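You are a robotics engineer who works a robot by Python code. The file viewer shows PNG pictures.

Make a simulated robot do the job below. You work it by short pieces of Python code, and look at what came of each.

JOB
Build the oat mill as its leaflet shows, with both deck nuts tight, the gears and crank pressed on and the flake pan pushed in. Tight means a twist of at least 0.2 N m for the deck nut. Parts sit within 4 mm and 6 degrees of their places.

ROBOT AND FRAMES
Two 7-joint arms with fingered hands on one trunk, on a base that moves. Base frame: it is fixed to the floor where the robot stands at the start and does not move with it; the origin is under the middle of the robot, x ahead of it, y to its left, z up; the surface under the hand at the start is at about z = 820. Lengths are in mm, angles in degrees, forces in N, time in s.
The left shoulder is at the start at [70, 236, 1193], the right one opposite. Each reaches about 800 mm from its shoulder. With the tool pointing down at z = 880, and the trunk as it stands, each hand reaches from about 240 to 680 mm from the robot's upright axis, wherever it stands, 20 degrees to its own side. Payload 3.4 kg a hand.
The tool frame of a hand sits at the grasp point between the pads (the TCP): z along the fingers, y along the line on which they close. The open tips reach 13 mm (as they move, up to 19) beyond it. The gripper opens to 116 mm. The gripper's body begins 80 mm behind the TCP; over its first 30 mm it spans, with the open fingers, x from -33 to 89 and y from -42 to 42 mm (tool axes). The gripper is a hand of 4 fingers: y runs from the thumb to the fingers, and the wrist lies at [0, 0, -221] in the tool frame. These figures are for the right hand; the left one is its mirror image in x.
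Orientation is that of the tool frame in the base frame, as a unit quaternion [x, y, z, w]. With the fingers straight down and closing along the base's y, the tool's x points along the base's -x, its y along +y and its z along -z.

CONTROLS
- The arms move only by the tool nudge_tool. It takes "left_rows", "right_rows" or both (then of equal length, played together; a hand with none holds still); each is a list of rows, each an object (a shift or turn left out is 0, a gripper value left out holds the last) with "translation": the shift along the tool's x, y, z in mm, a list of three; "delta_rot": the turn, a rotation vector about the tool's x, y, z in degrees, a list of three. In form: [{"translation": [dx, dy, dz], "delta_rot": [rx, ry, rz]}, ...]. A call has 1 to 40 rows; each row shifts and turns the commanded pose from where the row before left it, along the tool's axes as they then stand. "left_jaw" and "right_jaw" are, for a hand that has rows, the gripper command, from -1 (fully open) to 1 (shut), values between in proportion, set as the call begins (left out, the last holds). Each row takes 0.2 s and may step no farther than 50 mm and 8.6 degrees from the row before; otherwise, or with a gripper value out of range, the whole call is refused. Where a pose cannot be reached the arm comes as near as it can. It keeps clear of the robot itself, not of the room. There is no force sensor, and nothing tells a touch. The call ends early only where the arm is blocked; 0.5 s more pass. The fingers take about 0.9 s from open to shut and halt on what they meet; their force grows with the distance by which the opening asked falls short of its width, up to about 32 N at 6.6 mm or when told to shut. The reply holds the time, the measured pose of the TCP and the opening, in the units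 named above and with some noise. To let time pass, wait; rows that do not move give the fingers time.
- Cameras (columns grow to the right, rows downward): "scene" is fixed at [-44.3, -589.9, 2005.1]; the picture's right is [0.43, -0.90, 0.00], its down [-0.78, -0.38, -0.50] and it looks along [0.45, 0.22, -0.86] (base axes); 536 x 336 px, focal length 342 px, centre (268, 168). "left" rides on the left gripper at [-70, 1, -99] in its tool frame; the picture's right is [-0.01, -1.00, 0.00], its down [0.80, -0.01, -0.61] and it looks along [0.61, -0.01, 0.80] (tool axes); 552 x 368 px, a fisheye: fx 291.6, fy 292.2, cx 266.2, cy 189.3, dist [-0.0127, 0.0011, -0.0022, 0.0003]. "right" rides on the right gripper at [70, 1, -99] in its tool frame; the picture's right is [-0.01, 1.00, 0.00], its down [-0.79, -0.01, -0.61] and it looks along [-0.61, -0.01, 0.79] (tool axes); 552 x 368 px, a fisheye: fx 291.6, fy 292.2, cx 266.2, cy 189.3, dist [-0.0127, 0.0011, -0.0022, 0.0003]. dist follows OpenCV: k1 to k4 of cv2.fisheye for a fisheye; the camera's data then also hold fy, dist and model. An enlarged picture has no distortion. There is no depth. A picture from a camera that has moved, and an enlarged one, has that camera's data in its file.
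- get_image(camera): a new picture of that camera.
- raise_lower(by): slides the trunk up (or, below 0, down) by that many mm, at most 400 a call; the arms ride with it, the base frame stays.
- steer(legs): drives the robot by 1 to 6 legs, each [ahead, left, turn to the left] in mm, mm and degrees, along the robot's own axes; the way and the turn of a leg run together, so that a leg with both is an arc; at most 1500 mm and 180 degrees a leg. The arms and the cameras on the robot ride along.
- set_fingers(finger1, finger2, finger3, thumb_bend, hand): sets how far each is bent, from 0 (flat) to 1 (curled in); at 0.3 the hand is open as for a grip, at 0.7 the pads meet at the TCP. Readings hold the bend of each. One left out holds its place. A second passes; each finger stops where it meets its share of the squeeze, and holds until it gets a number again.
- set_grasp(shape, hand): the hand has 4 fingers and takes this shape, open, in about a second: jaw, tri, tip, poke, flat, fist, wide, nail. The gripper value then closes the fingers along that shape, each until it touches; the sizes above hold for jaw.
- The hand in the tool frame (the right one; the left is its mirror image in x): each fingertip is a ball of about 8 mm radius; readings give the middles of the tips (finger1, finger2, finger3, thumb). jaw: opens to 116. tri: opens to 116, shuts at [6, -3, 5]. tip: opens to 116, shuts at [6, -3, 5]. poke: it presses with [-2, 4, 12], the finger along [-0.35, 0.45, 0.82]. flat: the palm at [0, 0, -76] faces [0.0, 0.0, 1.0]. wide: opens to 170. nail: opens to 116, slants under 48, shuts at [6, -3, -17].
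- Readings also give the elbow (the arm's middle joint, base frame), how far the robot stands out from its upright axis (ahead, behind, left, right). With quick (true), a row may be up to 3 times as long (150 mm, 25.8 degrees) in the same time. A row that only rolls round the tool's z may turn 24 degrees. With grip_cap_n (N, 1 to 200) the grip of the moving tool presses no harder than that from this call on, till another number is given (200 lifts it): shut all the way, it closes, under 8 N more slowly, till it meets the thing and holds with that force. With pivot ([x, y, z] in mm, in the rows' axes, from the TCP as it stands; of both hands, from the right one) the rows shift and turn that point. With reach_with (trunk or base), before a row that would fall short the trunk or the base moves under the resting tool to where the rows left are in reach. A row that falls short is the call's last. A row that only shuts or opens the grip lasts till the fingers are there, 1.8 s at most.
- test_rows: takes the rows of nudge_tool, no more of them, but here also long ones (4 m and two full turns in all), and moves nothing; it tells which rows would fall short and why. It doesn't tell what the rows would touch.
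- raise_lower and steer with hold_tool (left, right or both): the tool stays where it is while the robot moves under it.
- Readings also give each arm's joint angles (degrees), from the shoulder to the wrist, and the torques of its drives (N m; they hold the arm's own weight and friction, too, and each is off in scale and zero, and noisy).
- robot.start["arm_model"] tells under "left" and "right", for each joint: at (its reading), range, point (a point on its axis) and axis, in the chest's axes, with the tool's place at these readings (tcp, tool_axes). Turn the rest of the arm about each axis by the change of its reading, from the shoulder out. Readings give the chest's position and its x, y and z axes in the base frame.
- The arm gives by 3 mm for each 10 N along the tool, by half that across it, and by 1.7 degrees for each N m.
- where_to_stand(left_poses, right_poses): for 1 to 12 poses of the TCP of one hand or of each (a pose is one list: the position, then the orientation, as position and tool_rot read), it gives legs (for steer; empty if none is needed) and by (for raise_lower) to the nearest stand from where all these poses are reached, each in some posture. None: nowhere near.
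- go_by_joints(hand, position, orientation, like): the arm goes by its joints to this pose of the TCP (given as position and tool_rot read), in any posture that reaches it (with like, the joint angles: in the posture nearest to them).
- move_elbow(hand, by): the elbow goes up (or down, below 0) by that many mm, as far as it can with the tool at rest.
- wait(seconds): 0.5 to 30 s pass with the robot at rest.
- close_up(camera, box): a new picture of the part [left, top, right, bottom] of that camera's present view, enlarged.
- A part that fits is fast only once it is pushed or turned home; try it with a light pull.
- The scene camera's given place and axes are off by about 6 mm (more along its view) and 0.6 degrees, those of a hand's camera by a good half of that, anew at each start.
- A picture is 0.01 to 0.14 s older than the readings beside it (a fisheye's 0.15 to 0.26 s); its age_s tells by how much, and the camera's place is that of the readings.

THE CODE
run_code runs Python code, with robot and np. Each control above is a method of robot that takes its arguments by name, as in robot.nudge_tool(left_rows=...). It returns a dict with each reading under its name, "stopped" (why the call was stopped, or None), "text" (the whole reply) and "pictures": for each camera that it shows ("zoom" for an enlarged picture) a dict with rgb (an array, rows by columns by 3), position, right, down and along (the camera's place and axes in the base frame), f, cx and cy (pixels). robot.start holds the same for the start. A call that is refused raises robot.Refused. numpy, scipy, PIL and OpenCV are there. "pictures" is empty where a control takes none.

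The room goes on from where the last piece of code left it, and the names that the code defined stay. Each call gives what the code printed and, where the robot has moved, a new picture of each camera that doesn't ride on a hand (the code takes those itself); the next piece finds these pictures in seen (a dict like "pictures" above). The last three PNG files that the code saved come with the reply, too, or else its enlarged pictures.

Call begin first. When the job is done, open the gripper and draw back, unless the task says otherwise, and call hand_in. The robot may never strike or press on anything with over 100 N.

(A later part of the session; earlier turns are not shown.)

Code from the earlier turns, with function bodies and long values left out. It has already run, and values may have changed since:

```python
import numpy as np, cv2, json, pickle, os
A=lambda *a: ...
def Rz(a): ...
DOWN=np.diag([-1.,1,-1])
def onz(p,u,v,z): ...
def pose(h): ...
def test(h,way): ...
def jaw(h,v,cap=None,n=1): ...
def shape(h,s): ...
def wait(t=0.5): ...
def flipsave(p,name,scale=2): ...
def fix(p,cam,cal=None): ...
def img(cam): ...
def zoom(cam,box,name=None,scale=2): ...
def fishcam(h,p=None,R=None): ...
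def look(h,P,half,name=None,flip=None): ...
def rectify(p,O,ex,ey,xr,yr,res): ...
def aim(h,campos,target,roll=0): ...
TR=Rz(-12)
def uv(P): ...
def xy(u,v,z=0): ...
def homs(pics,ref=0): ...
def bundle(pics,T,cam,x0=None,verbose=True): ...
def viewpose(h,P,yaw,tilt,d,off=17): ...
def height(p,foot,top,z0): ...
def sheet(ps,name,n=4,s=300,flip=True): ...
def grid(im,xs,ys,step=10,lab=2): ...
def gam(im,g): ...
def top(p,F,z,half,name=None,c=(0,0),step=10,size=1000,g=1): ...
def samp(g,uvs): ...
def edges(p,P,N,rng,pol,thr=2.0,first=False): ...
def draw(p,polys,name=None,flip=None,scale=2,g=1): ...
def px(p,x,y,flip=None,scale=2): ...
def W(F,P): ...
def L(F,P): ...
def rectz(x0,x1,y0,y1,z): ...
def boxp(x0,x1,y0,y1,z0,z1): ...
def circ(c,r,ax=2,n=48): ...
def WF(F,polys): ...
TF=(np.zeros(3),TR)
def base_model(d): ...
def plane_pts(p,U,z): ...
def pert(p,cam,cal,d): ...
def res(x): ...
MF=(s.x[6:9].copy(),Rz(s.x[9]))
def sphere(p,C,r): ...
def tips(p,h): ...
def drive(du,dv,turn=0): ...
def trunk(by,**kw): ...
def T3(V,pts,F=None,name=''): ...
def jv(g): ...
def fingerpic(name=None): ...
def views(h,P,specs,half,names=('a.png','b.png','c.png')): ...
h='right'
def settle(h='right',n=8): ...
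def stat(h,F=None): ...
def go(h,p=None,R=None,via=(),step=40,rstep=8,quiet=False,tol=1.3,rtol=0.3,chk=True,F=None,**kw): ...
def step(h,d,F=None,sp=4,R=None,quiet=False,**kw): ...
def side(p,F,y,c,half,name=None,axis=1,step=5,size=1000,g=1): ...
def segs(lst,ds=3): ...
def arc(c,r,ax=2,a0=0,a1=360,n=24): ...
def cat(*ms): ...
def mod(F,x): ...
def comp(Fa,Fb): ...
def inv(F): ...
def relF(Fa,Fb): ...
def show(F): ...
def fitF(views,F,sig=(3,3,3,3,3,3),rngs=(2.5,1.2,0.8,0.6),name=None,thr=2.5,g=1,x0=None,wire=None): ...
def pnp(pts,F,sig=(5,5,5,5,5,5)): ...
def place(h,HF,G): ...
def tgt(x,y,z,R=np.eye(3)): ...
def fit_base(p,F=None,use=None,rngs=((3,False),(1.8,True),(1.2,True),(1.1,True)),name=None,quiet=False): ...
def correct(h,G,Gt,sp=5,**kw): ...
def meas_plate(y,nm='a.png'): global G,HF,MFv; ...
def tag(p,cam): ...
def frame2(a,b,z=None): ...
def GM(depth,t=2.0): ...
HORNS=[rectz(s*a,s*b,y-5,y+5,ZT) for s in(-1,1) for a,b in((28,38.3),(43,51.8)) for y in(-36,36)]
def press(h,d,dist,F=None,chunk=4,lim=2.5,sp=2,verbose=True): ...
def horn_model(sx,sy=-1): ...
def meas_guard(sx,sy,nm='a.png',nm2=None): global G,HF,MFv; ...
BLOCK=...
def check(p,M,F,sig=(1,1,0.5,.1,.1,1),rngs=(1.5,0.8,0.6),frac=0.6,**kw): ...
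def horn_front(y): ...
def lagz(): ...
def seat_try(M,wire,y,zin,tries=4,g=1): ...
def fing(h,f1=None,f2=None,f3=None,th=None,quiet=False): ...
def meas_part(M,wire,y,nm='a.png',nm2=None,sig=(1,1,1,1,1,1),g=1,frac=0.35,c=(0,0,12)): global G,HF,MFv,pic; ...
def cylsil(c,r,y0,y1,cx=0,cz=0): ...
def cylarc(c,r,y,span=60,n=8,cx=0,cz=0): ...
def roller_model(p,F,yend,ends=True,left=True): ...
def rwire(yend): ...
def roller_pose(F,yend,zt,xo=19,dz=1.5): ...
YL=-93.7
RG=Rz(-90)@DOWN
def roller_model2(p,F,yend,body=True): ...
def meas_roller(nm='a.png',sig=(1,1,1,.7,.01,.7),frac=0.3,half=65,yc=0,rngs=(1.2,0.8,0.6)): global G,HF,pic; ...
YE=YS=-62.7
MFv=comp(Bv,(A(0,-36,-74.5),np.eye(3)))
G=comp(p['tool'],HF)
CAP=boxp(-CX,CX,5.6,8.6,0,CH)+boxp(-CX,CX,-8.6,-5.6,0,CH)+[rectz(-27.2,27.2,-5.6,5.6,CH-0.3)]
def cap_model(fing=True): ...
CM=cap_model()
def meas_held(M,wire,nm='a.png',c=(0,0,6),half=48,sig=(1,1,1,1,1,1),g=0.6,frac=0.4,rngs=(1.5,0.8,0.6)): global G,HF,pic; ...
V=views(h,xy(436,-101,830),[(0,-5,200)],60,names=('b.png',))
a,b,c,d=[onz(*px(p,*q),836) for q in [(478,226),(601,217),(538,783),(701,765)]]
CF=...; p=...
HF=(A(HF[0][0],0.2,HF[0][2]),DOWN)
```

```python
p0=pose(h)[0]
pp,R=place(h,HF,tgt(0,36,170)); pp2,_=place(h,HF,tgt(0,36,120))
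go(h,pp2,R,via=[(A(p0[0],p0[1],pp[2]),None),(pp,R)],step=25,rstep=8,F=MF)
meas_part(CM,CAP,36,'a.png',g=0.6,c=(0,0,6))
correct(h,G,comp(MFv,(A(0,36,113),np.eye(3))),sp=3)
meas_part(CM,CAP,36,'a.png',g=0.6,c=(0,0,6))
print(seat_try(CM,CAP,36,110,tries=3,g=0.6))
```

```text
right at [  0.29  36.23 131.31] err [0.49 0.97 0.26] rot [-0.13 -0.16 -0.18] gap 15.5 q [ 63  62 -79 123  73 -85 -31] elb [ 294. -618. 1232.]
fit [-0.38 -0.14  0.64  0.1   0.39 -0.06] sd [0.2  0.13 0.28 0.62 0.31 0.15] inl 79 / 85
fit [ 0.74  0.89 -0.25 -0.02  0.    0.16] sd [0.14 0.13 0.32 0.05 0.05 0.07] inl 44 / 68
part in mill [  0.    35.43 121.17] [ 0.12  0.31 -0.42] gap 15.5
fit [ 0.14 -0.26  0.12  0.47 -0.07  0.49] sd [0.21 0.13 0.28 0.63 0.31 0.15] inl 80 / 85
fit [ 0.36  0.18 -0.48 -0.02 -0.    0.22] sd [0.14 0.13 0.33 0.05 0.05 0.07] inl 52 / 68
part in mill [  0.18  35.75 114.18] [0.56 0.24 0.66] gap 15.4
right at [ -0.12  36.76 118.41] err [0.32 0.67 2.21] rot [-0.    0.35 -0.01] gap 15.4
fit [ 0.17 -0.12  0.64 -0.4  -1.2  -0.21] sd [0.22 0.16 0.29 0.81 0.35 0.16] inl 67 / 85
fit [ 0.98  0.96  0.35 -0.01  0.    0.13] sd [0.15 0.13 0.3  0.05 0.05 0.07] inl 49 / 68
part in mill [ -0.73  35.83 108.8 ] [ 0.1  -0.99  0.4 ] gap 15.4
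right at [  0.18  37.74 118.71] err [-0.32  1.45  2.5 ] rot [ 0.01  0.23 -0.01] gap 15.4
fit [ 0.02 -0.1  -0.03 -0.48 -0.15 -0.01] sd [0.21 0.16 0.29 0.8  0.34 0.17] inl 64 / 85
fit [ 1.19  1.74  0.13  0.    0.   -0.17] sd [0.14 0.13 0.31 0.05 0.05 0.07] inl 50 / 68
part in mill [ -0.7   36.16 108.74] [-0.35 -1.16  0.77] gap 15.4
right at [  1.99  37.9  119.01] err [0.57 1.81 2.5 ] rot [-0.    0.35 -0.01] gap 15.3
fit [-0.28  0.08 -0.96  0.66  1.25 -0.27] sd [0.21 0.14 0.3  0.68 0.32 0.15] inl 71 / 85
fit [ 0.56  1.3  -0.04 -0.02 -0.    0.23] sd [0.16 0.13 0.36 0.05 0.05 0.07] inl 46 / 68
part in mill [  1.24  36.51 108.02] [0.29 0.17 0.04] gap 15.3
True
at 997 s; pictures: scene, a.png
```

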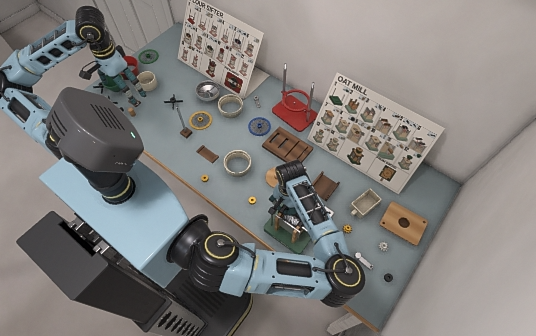

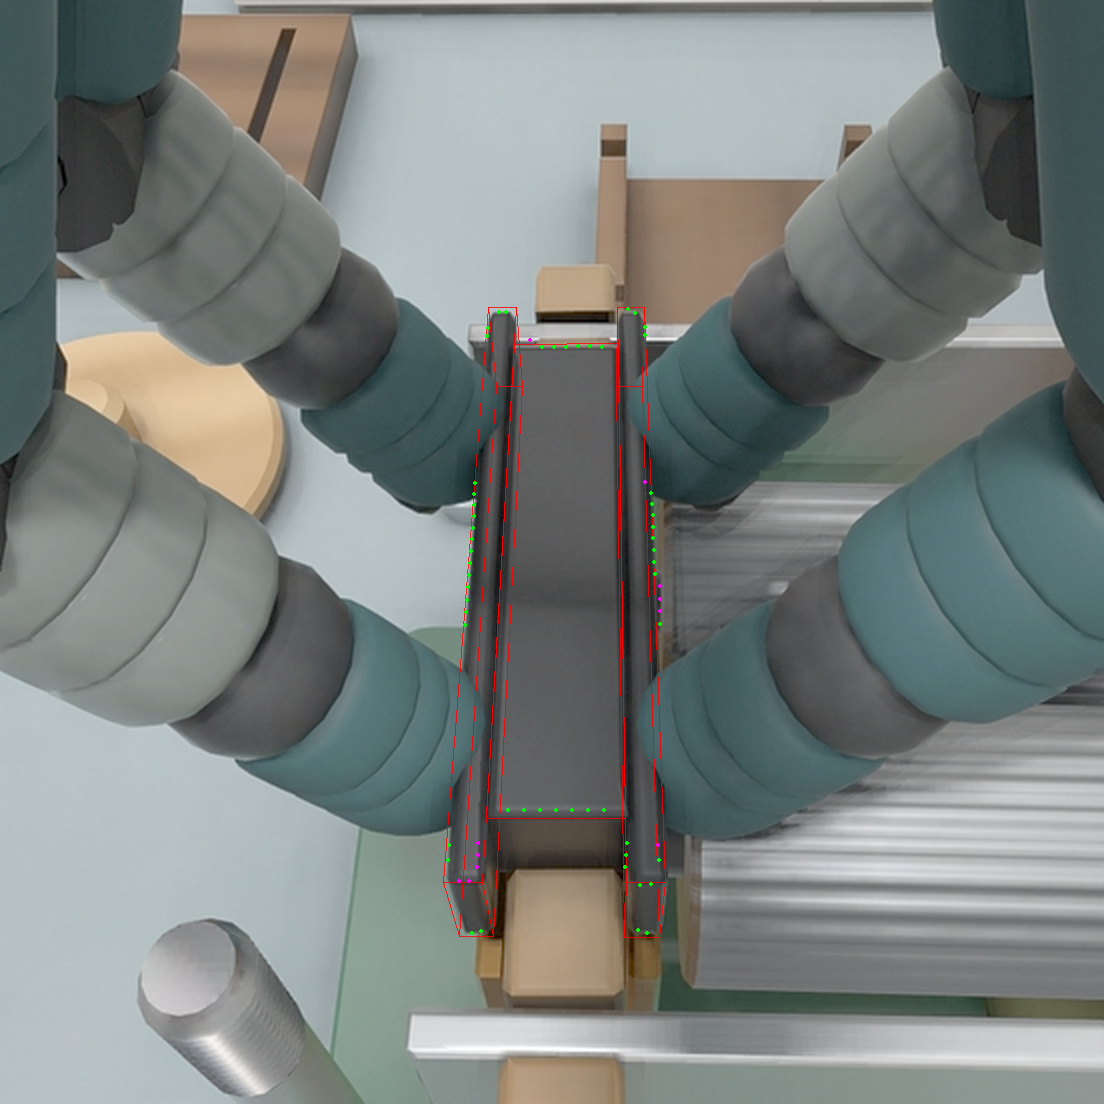

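```python
step(h,[-0.8,-0.3,0],MF,sp=1)
press(h,[0,0,-1],3,chunk=1.5,lim=3,sp=1)
meas_part(CM,CAP,36,'a.png',g=0.6,c=(0,0,6),frac=0.3)
if L(MFv,G[0])[2]<106.5:
    jaw(h,jv(26)); wait(0.5)
    step(h,[0,0,45],MF,sp=8)
    p=look(h,W(MF,[0,30,105]),55); draw(p,(WF(tgt(0,36,97),CAP),WF(MF,HORNS)),'b.png',g=0.6)
```

```text
right at [  1.82  37.26 117.81] err [1.19 1.46 1.3 ] rot [-0.    0.35 -0.01] gap 15.2
pressed 3.0 lags [1.5, 0.5]
right at [  1.36  37.47 114.81] err [0.74 1.68 1.3 ] rot [-0.12  0.34 -0.01] gap 15.3
fit [-0.04 -0.06  0.09  0.27 -0.17 -0.21] sd [0.21 0.14 0.29 0.68 0.33 0.17] inl 73 / 85
fit [ 1.05  0.87 -0.39 -0.02  0.    0.17] sd [0.17 0.13 0.36 0.05 0.05 0.09] inl 38 / 68
part in mill [  1.23  36.35 105.63] [ 0.59 -0.04 -0.15] gap 15.3
right gap 25.1 tips [[18.8, 18.0, 3.9], [-19.4, 18.4, 3.7], [-18.8, -18.6, 4.0], [18.9, -20.0, 4.1]]
right at [  0.86  36.45 158.81] err [0.24 0.65 0.3 ] rot [-0.    0.35 -0.01] gap 26.9
at 1004 s; pictures: scene, a.png, b.png
```

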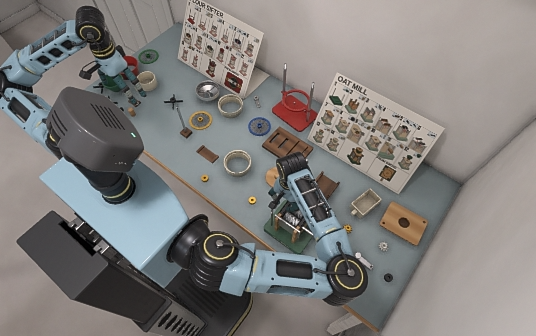

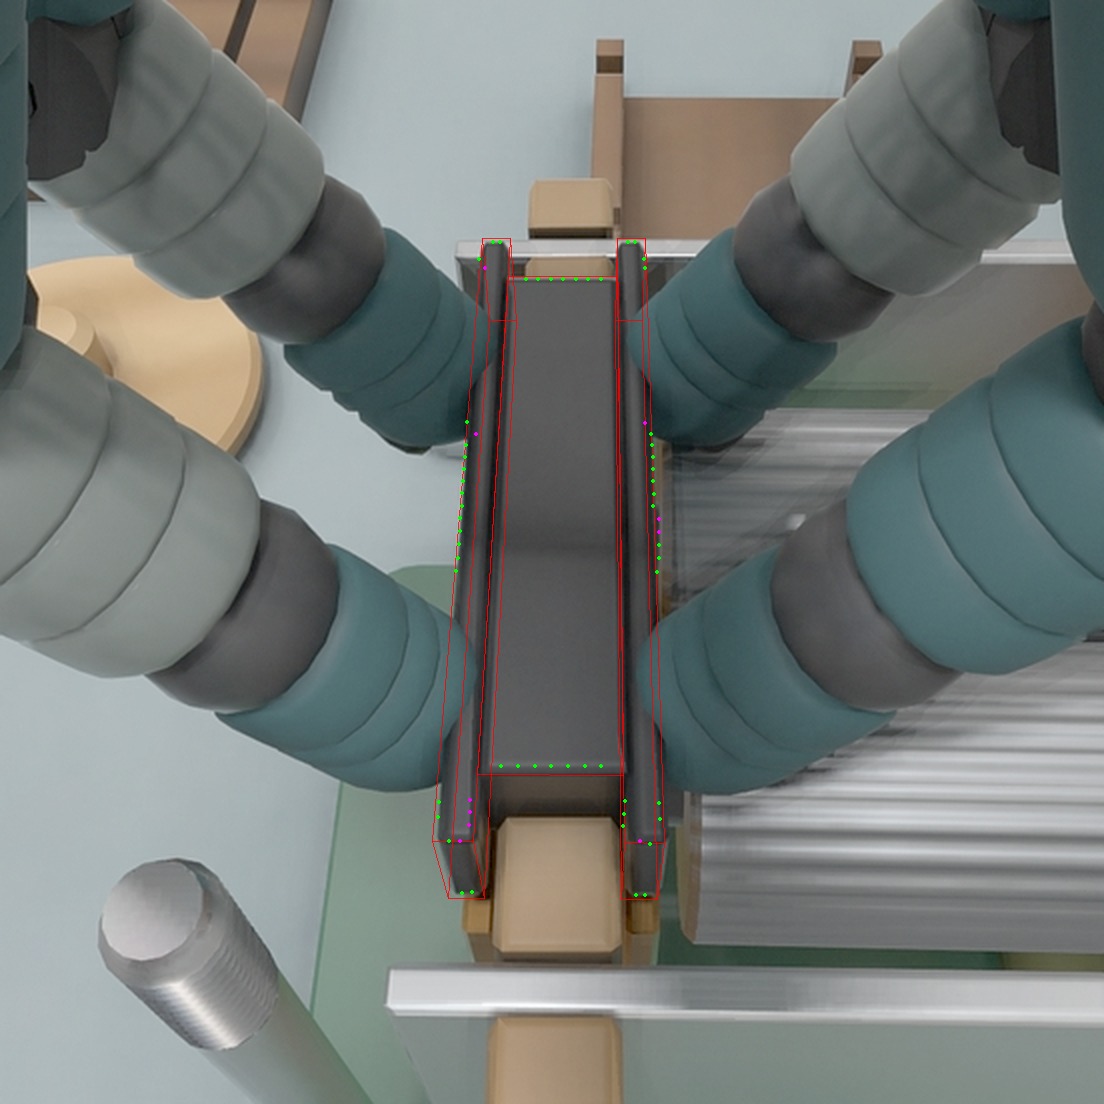

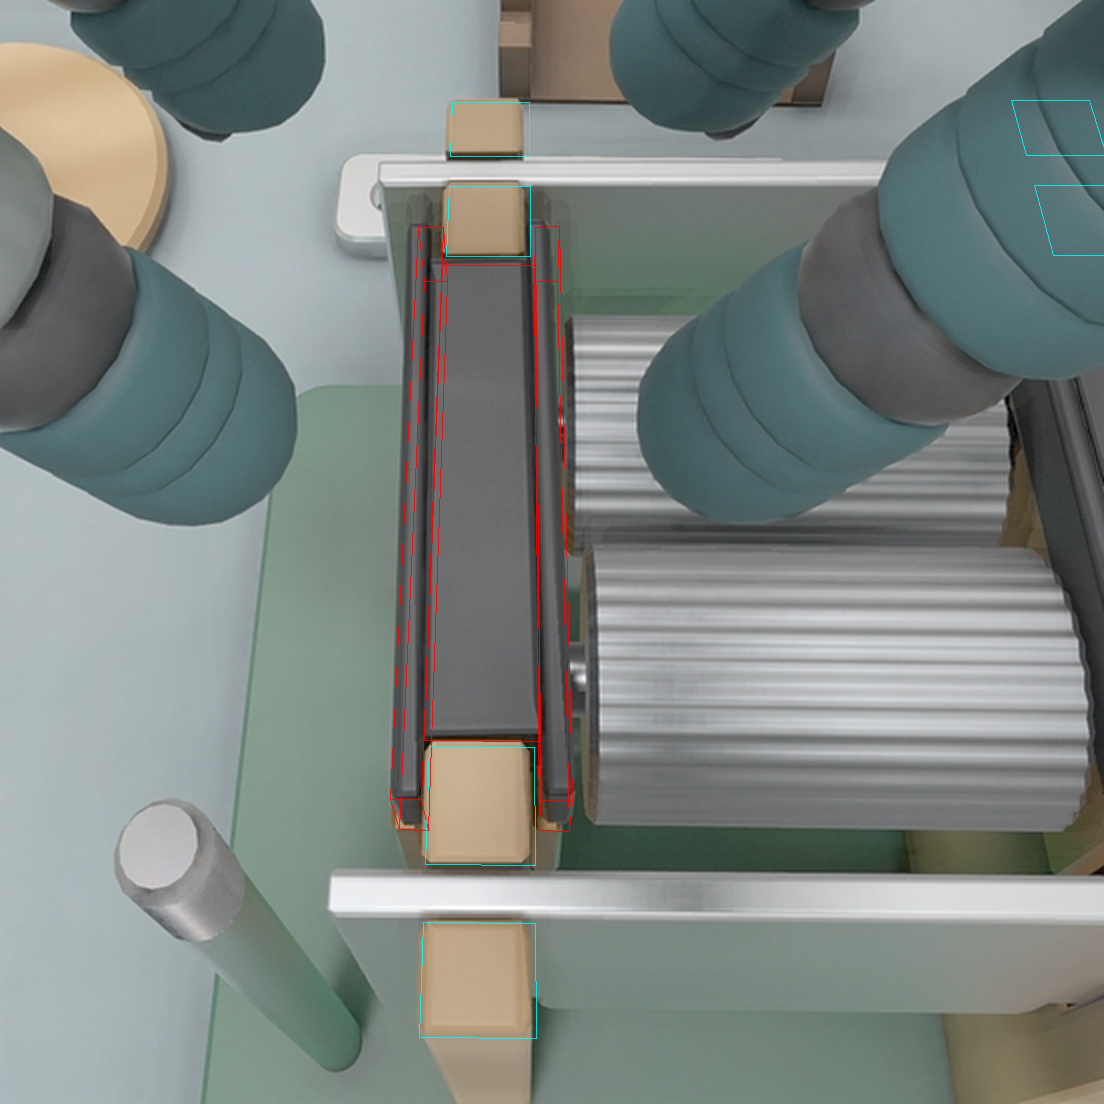

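```python
shape(h,'jaw')
go(h,W(MF,[0,0,210]),None,quiet=True)
P=W(MF,[0,-50,88])
for sp_ in [(60,30,190),(90,40,190)]:
    pp,R=viewpose(h,P,*sp_); print(L(MF,pp),uv(pp-221*R[:,2]),test(h,[(pp+A(0,0,60),R),(pp,R)])[:200])
```

```text
[-18.86 -81.66 157.67] [ 395.26 -577.47 1199.25] every row is in reach
right fingertips at the last pose, as now bent (base frame): [[284.0, -532.0, 992.0], [306.0, -508.0, 1011.0], [404.0, -596.0, 1012.0], [382.0, -620.0, 992.0]]
[ -0.59 -98.38 150.21] [ 468.9  -640.44 1169.69] right hand would fall short: row 14 (row 14: joint 7 at its end (1 is at the shoulder); short by 15.0 mm and 0.0 degrees; another posture of the arm reaches the last pose; with reach_with the robot lo
at 1009 s; pictures: scene
```

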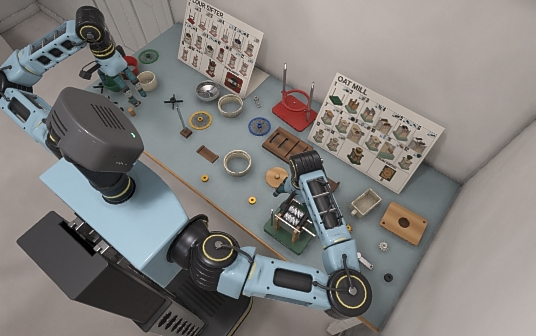

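```python
pp,R=viewpose(h,P,60,35,210)
go(h,pp,R,via=[(pp+A(0,0,60),R)],F=MF)
p=look(h,P,75); flipsave(p,'a.png')
draw(p,(WF(tgt(0,-36,97),CAP)+WF(tgt(0,36,97),CAP),WF(tgt(0,-36,74.5),BLOCK),WF(tgt(15.5,0,88.7),rwire(YS))+WF(tgt(-15.5,-0.9,88.7),rwire(YL))),'b.png'); Pside=p
```

```text
right at [ -29.39 -101.98  165.11] err [ 0.95 -1.03 -0.36] rot [ 0.1  -0.12  0.12] gap 116.0 q [  66  108  -89  123  118  -46 -155] elb [  99. -659. 1322.]
at 1014 s; pictures: scene, a.png, b.png
```

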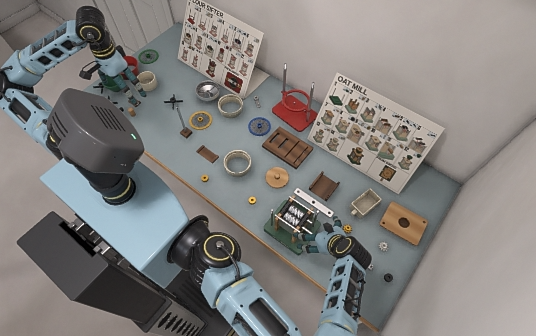

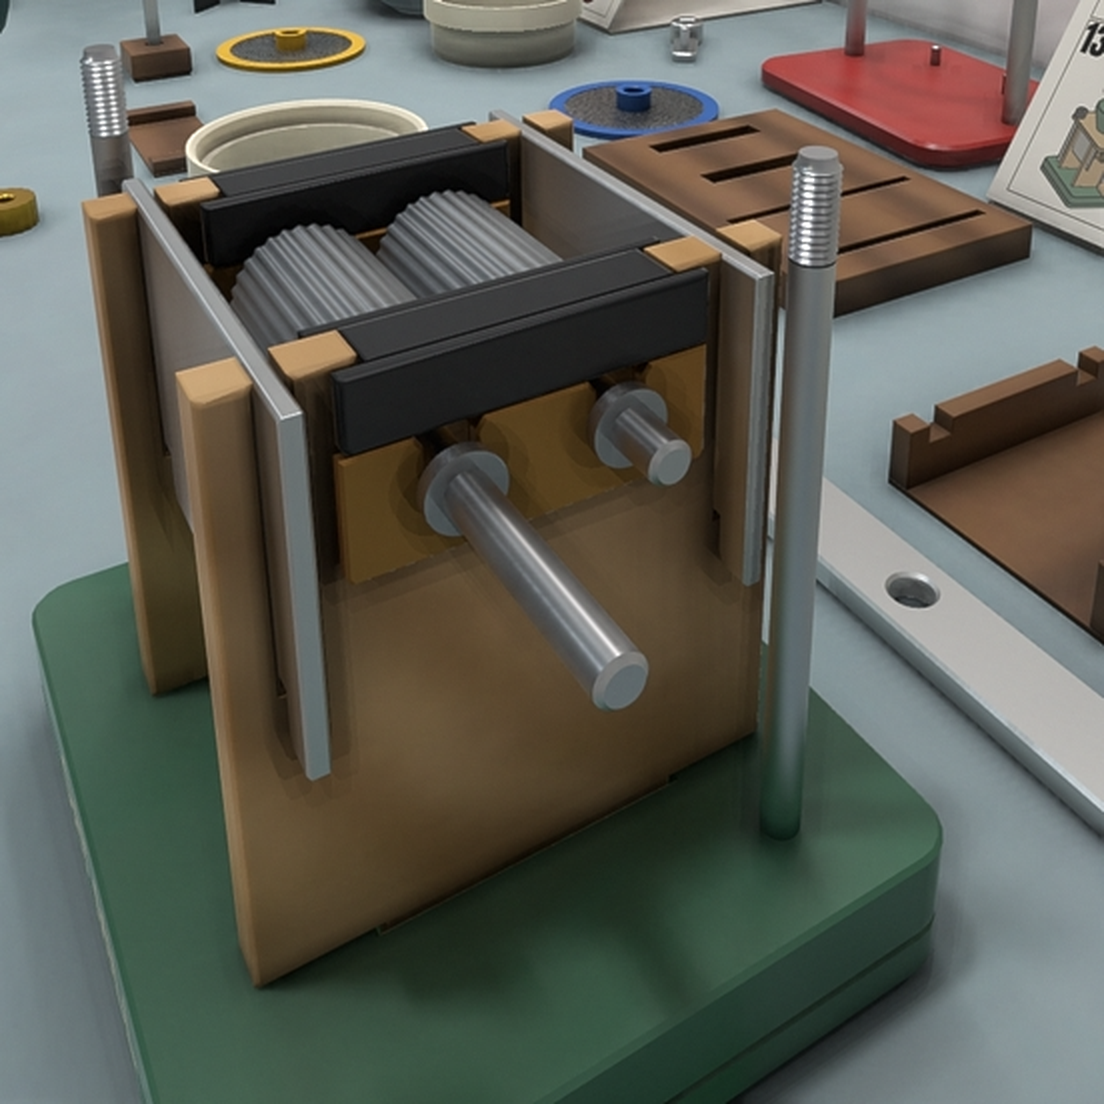

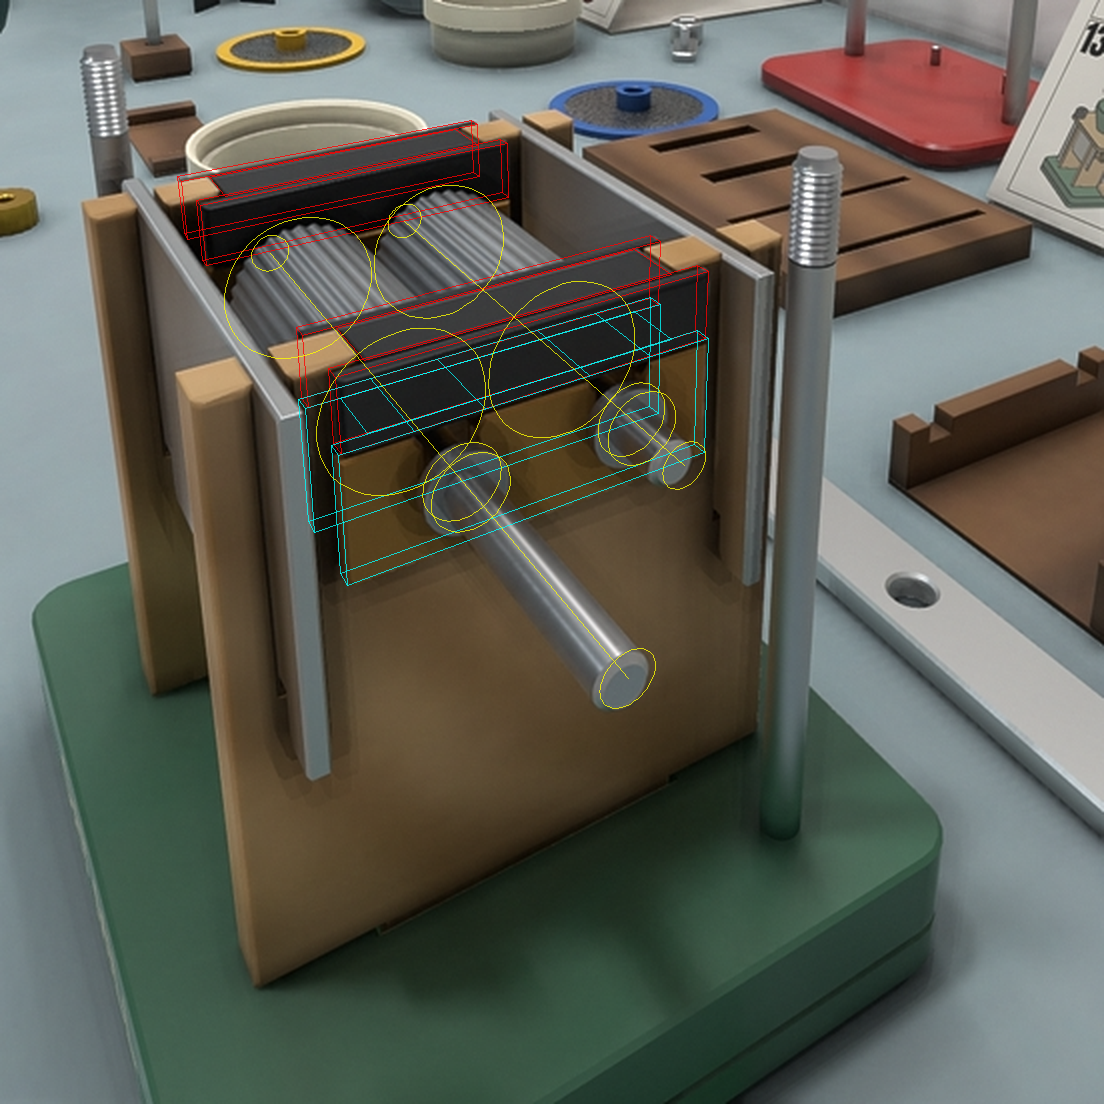

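```python
go(h,xy(520,-480,1080),TR@DOWN,via=[(pose(h)[0]+A(0,0,60),None)])
drive(115,0,0)
V=views(h,xy(743,-702,835),[(0,-5,260),(-40,10,260),(0,35,240)],110)
```

```text
right at [ 520.32 -479.29 1079.  ] err [ 0.32  0.71 -1.  ] rot [ 0.11 -0.01 -0.17] gap 116.0 q [ 68  71 -64 111  85 -96 -52] elb [ 263. -640. 1267.]
robot uv [ 205.85 -155.6 ] -12.6 stands out [486.0, 263.0, 577.0, 556.0] right [ 639.58 -480.01 1078.4 ] left [ 512.6   205.87 1220.5 ]
right at [ 733.36 -700.94  981.2 ] err [-0.51  0.33  0.6 ] rot [-0.16  0.21 -0.06] gap 116.0 q [  73   44  -67   24   73  -88 -111] elb [ 481. -564. 1246.]
right at [ 708.46 -672.29  970.9 ] err [ 0.62 -0.75 -2.38] rot [-0.    0.17 -0.16] gap 116.0 q [ 56  70 -64  76  74 -74 -44] elb [ 378. -640. 1242.]
right at [ 659.21 -699.84  929.5 ] err [0.28 1.57 0.11] rot [-0.23  0.01  0.12] gap 116.0 q [ 37  93 -73  92  94 -18 -93] elb [ 289. -664. 1287.]
at 1034 s; pictures: scene, a.png, b.png, c.png
```

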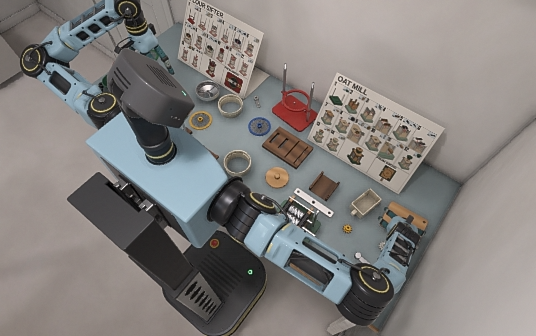

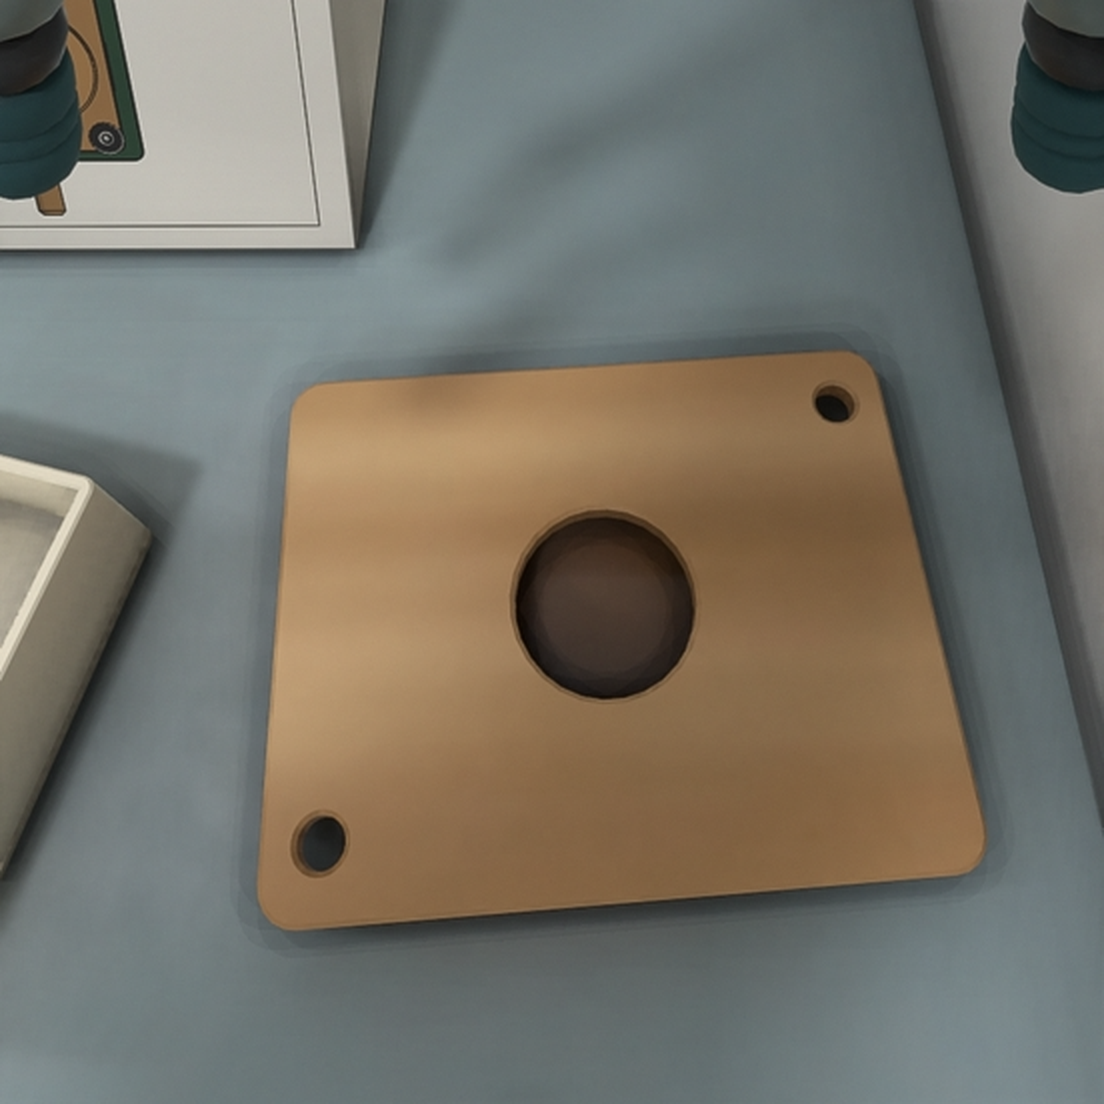

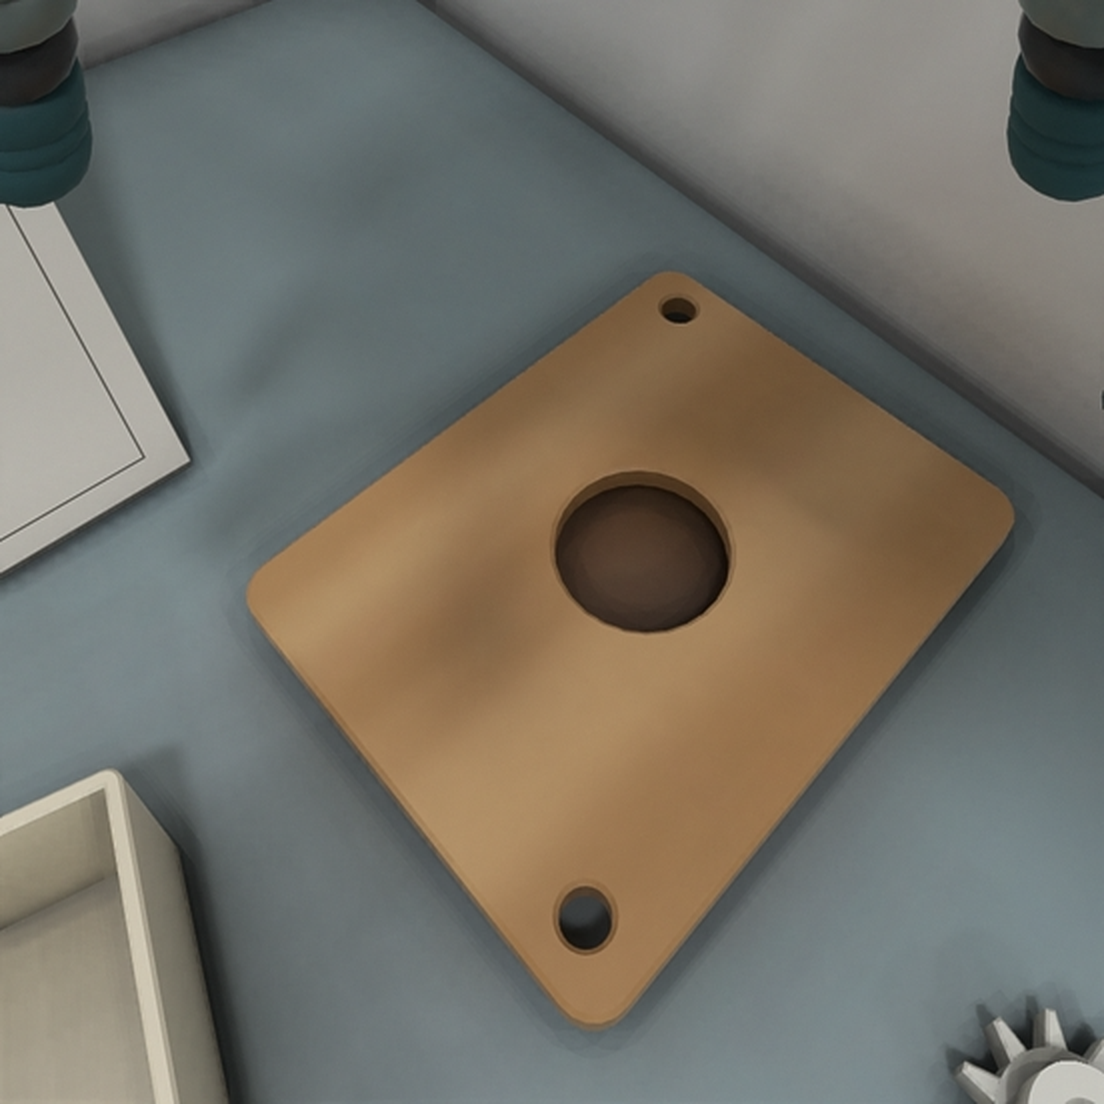

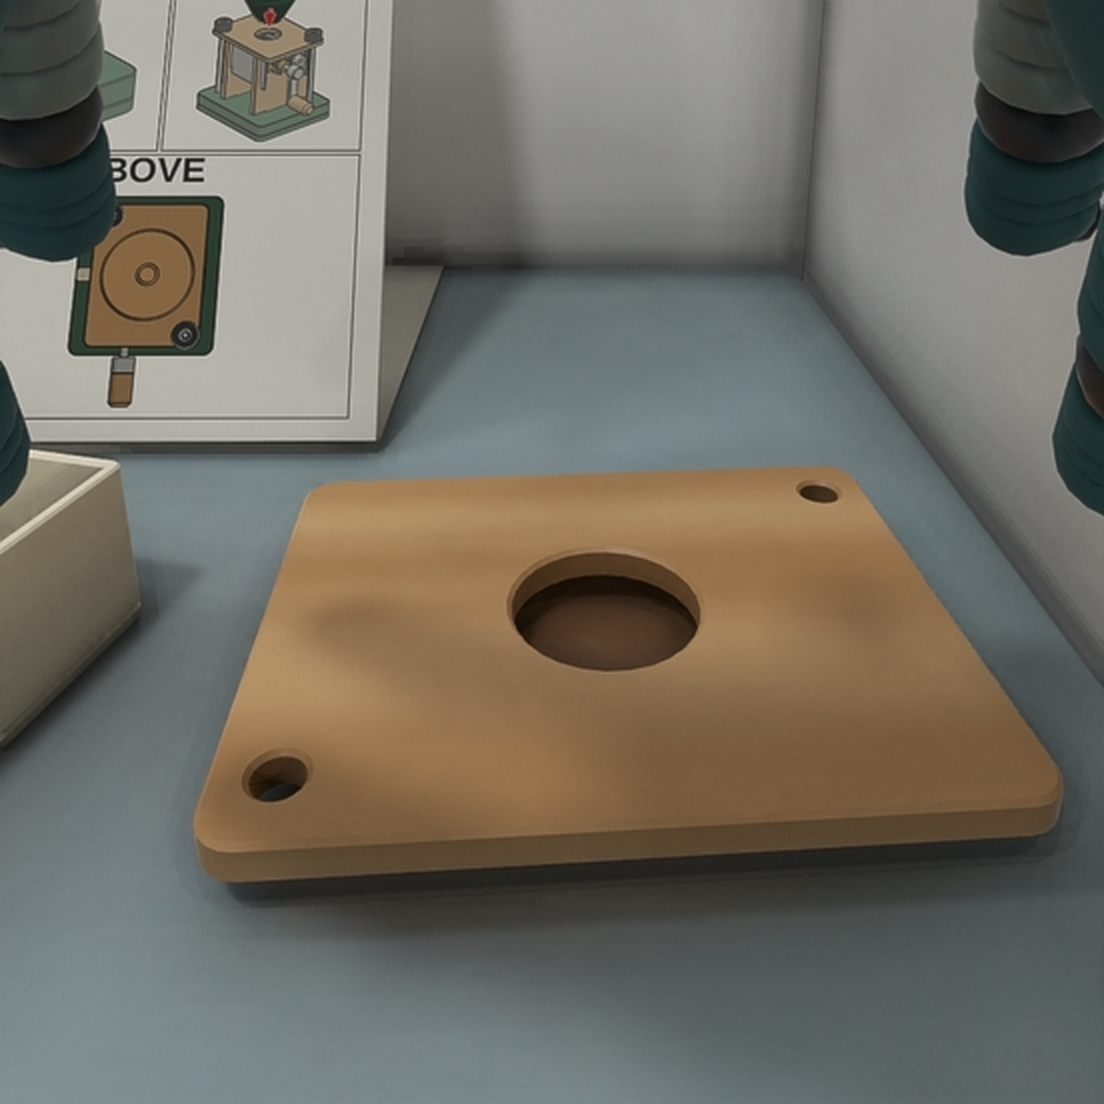

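```python
a=T3(V,{0:(320,844),1:(586,916),2:(277,774)},name='near-left hole')
b=T3(V,{0:(835,402),1:(678,309),2:(818,491)},name='far-right hole')
c=T3(V,{0:(604,604),1:(643,550),2:(605,609)},name='centre')
d=b-a; print(np.linalg.norm(d), np.hypot(84,120))
yaw=np.degrees(np.arctan2(d[1],d[0])-np.arctan2(-120,84)); zt=(a[2]+b[2])/2
DF=(A(*((a+b)/2)[:2],zt),Rz(yaw)); print(show(relF(TF,DF)))
top(V[0],DF,0,85,'a.png',step=5)
side(V[2],DF,-54,(0,-5),80,'b.png',axis=0,step=5);
```

```text
near-left hole [ 681.08 -655.19  837.29] res [0.21 0.29 0.15]
far-right hole [ 772.64 -769.94  836.37] res [0.13 0.22 0.19]
centre [ 726.15 -712.32  835.63] res [0.2  0.07 0.23]
146.80095937555134 146.47866738880444
[ 726.86 -712.57  836.83] [0.  0.  3.6]
at 1034 s; pictures: a.png, b.png
```

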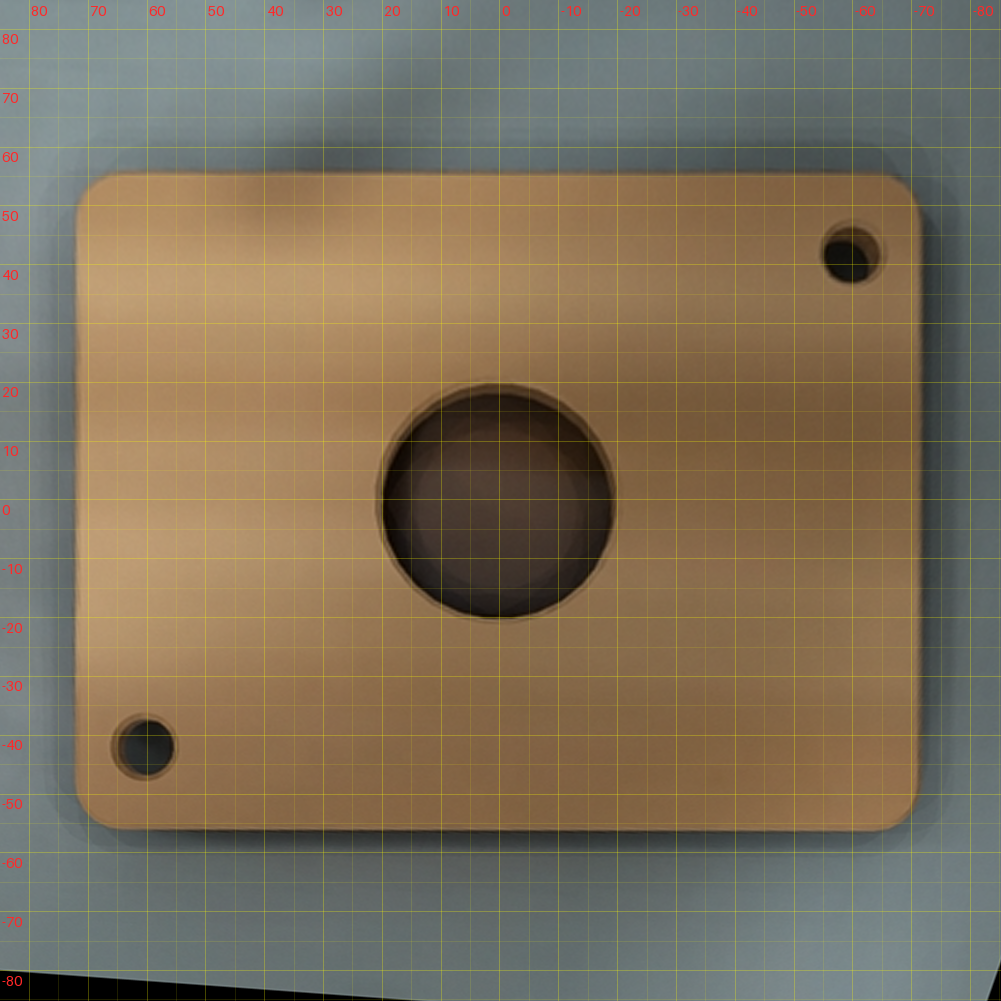

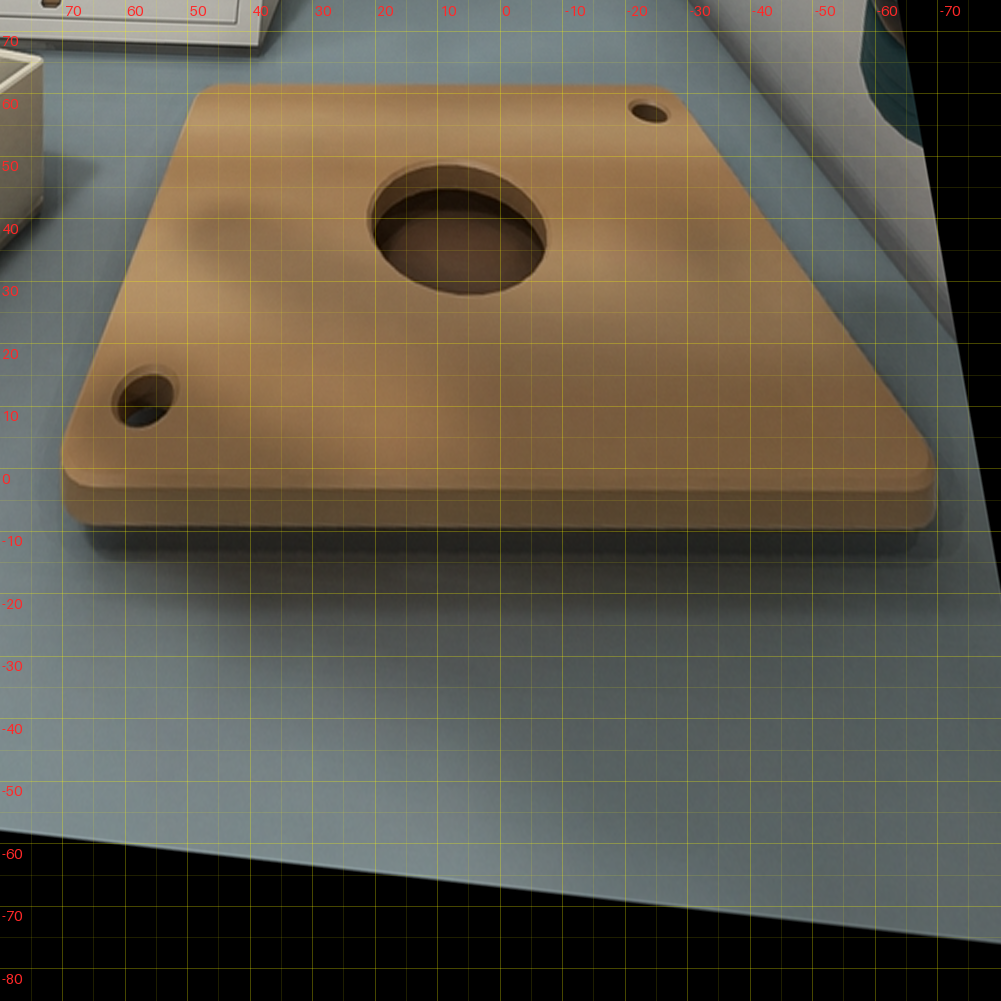

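```python
DECK=[rectz(-56,56,-72,72,0),rectz(-56,56,-72,72,-8),circ((0,0,0),20.5),circ((42,-60,0),5.75),circ((-42,60,0),5.75),circ((42,-60,-8),4.75),circ((-42,60,-8),4.75)]
def deck_model(holes=True):
    l=[((-45,-71.9,-0.9),(45,-71.9,-0.9))]
    for s in(-1,1): l+=[((s*55.9,-62,-0.9),(s*55.9,-25,-0.9)),((s*55.9,44,-0.9),(s*55.9,62,-0.9))]
    ms=[segs(l,3),arc((0,0,-1),19.5,2,0,360,36)]
    if holes: ms+=[arc((42,-60,-1),4.75,2,0,360,14),arc((-42,60,-1),4.75,2,0,360,14)]
    return cat(*ms)
DM=deck_model()
def jw(g): return 1-2*g/170.
go(h,W(DF,[0,8,75]),DF[1]@RG)
shape(h,'wide'); jaw(h,jw(132)); wait(0.5)
go(h,W(DF,[0,8,28]),None)
p=look(h,W(DF,[0,5,0]),110)
DF=fitF([(p,DM)],DF,sig=(2,2,1,.2,.2,1),rngs=(2,1.2,0.8,0.6),name='a.png',wire=DECK); print(show(relF(TF,DF)))
flipsave(img(h),'b.png')
```

```text
right at [ 724.96 -705.18  912.9 ] err [-1.4  -0.6   1.07] rot [-0.15  0.17  0.22] gap 116.0 q [ 62  49 -64  33  77 -77 -23] elb [ 456. -580. 1210.]
right gap 132.1 tips [[19.7, 74.4, 0.1], [-19.8, 74.4, -0.9], [-18.9, -74.1, -0.4], [19.1, -73.8, 0.0]]
Traceback (most recent call last):
  File "code146", line 12, in <module>
    go(h,W(DF,[0,8,28]),None)
    ~~^^^^^^^^^^^^^^^^^^^^^^^
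RuntimeError: unreachable: right hand would fall short: row 2 (row 2: the arm is stretched; short by 11.0 mm and 0.0 degrees; the last pose is in reach with the trunk moved by -50.0 mm; with reach_with the robot looks for a place from which the rows are in reach)
right fingertips at the last pose, as now bent (base frame): [[638.0, -833.0, 865.0], [632.0, -871.0, 865.0], [486.0, -849.0, 865.0], [491.0, -811.0, 865.0]]
at 1043 s; pictures: scene
```

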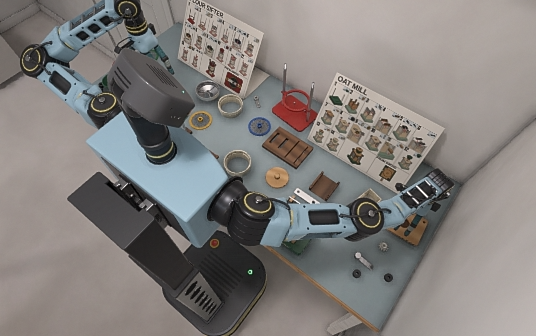

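```python
go(h,W(DF,[-70,8,85]),None,quiet=True)
drive(70,0,0)
go(h,W(DF,[0,8,28]),DF[1]@RG,via=[(W(DF,[0,8,75]),DF[1]@RG)])
p=look(h,W(DF,[0,5,0]),110)
DF=fitF([(p,DM)],DF,sig=(2,2,1,.2,.2,1),rngs=(2,1.2,0.8,0.6),name='a.png',wire=DECK); print(show(relF(TF,DF)))
flipsave(img(h),'b.png')
```

```text
robot uv [ 271.89 -154.65] -12.1 stands out [539.0, 263.0, 576.0, 593.0] right [ 724.94 -709.89  923.  ] left [ 578.13  205.39 1219.9 ]
right at [ 726.25 -703.07  865.4 ] err [-0.11  1.51  0.57] rot [ 0.15 -0.17  0.38] gap 132.8 q [ 45  64 -62  56  82 -68 -15] elb [ 455. -626. 1203.]
fit [-0.83  0.6   0.81 -0.09  0.05 -0.25] sd [0.05 0.07 0.09 0.07 0.09 0.04] inl 110 / 135
[ 725.99 -712.02  837.63] [-0.09  0.05  3.35]
at 1052 s; pictures: scene, a.png, b.png
```

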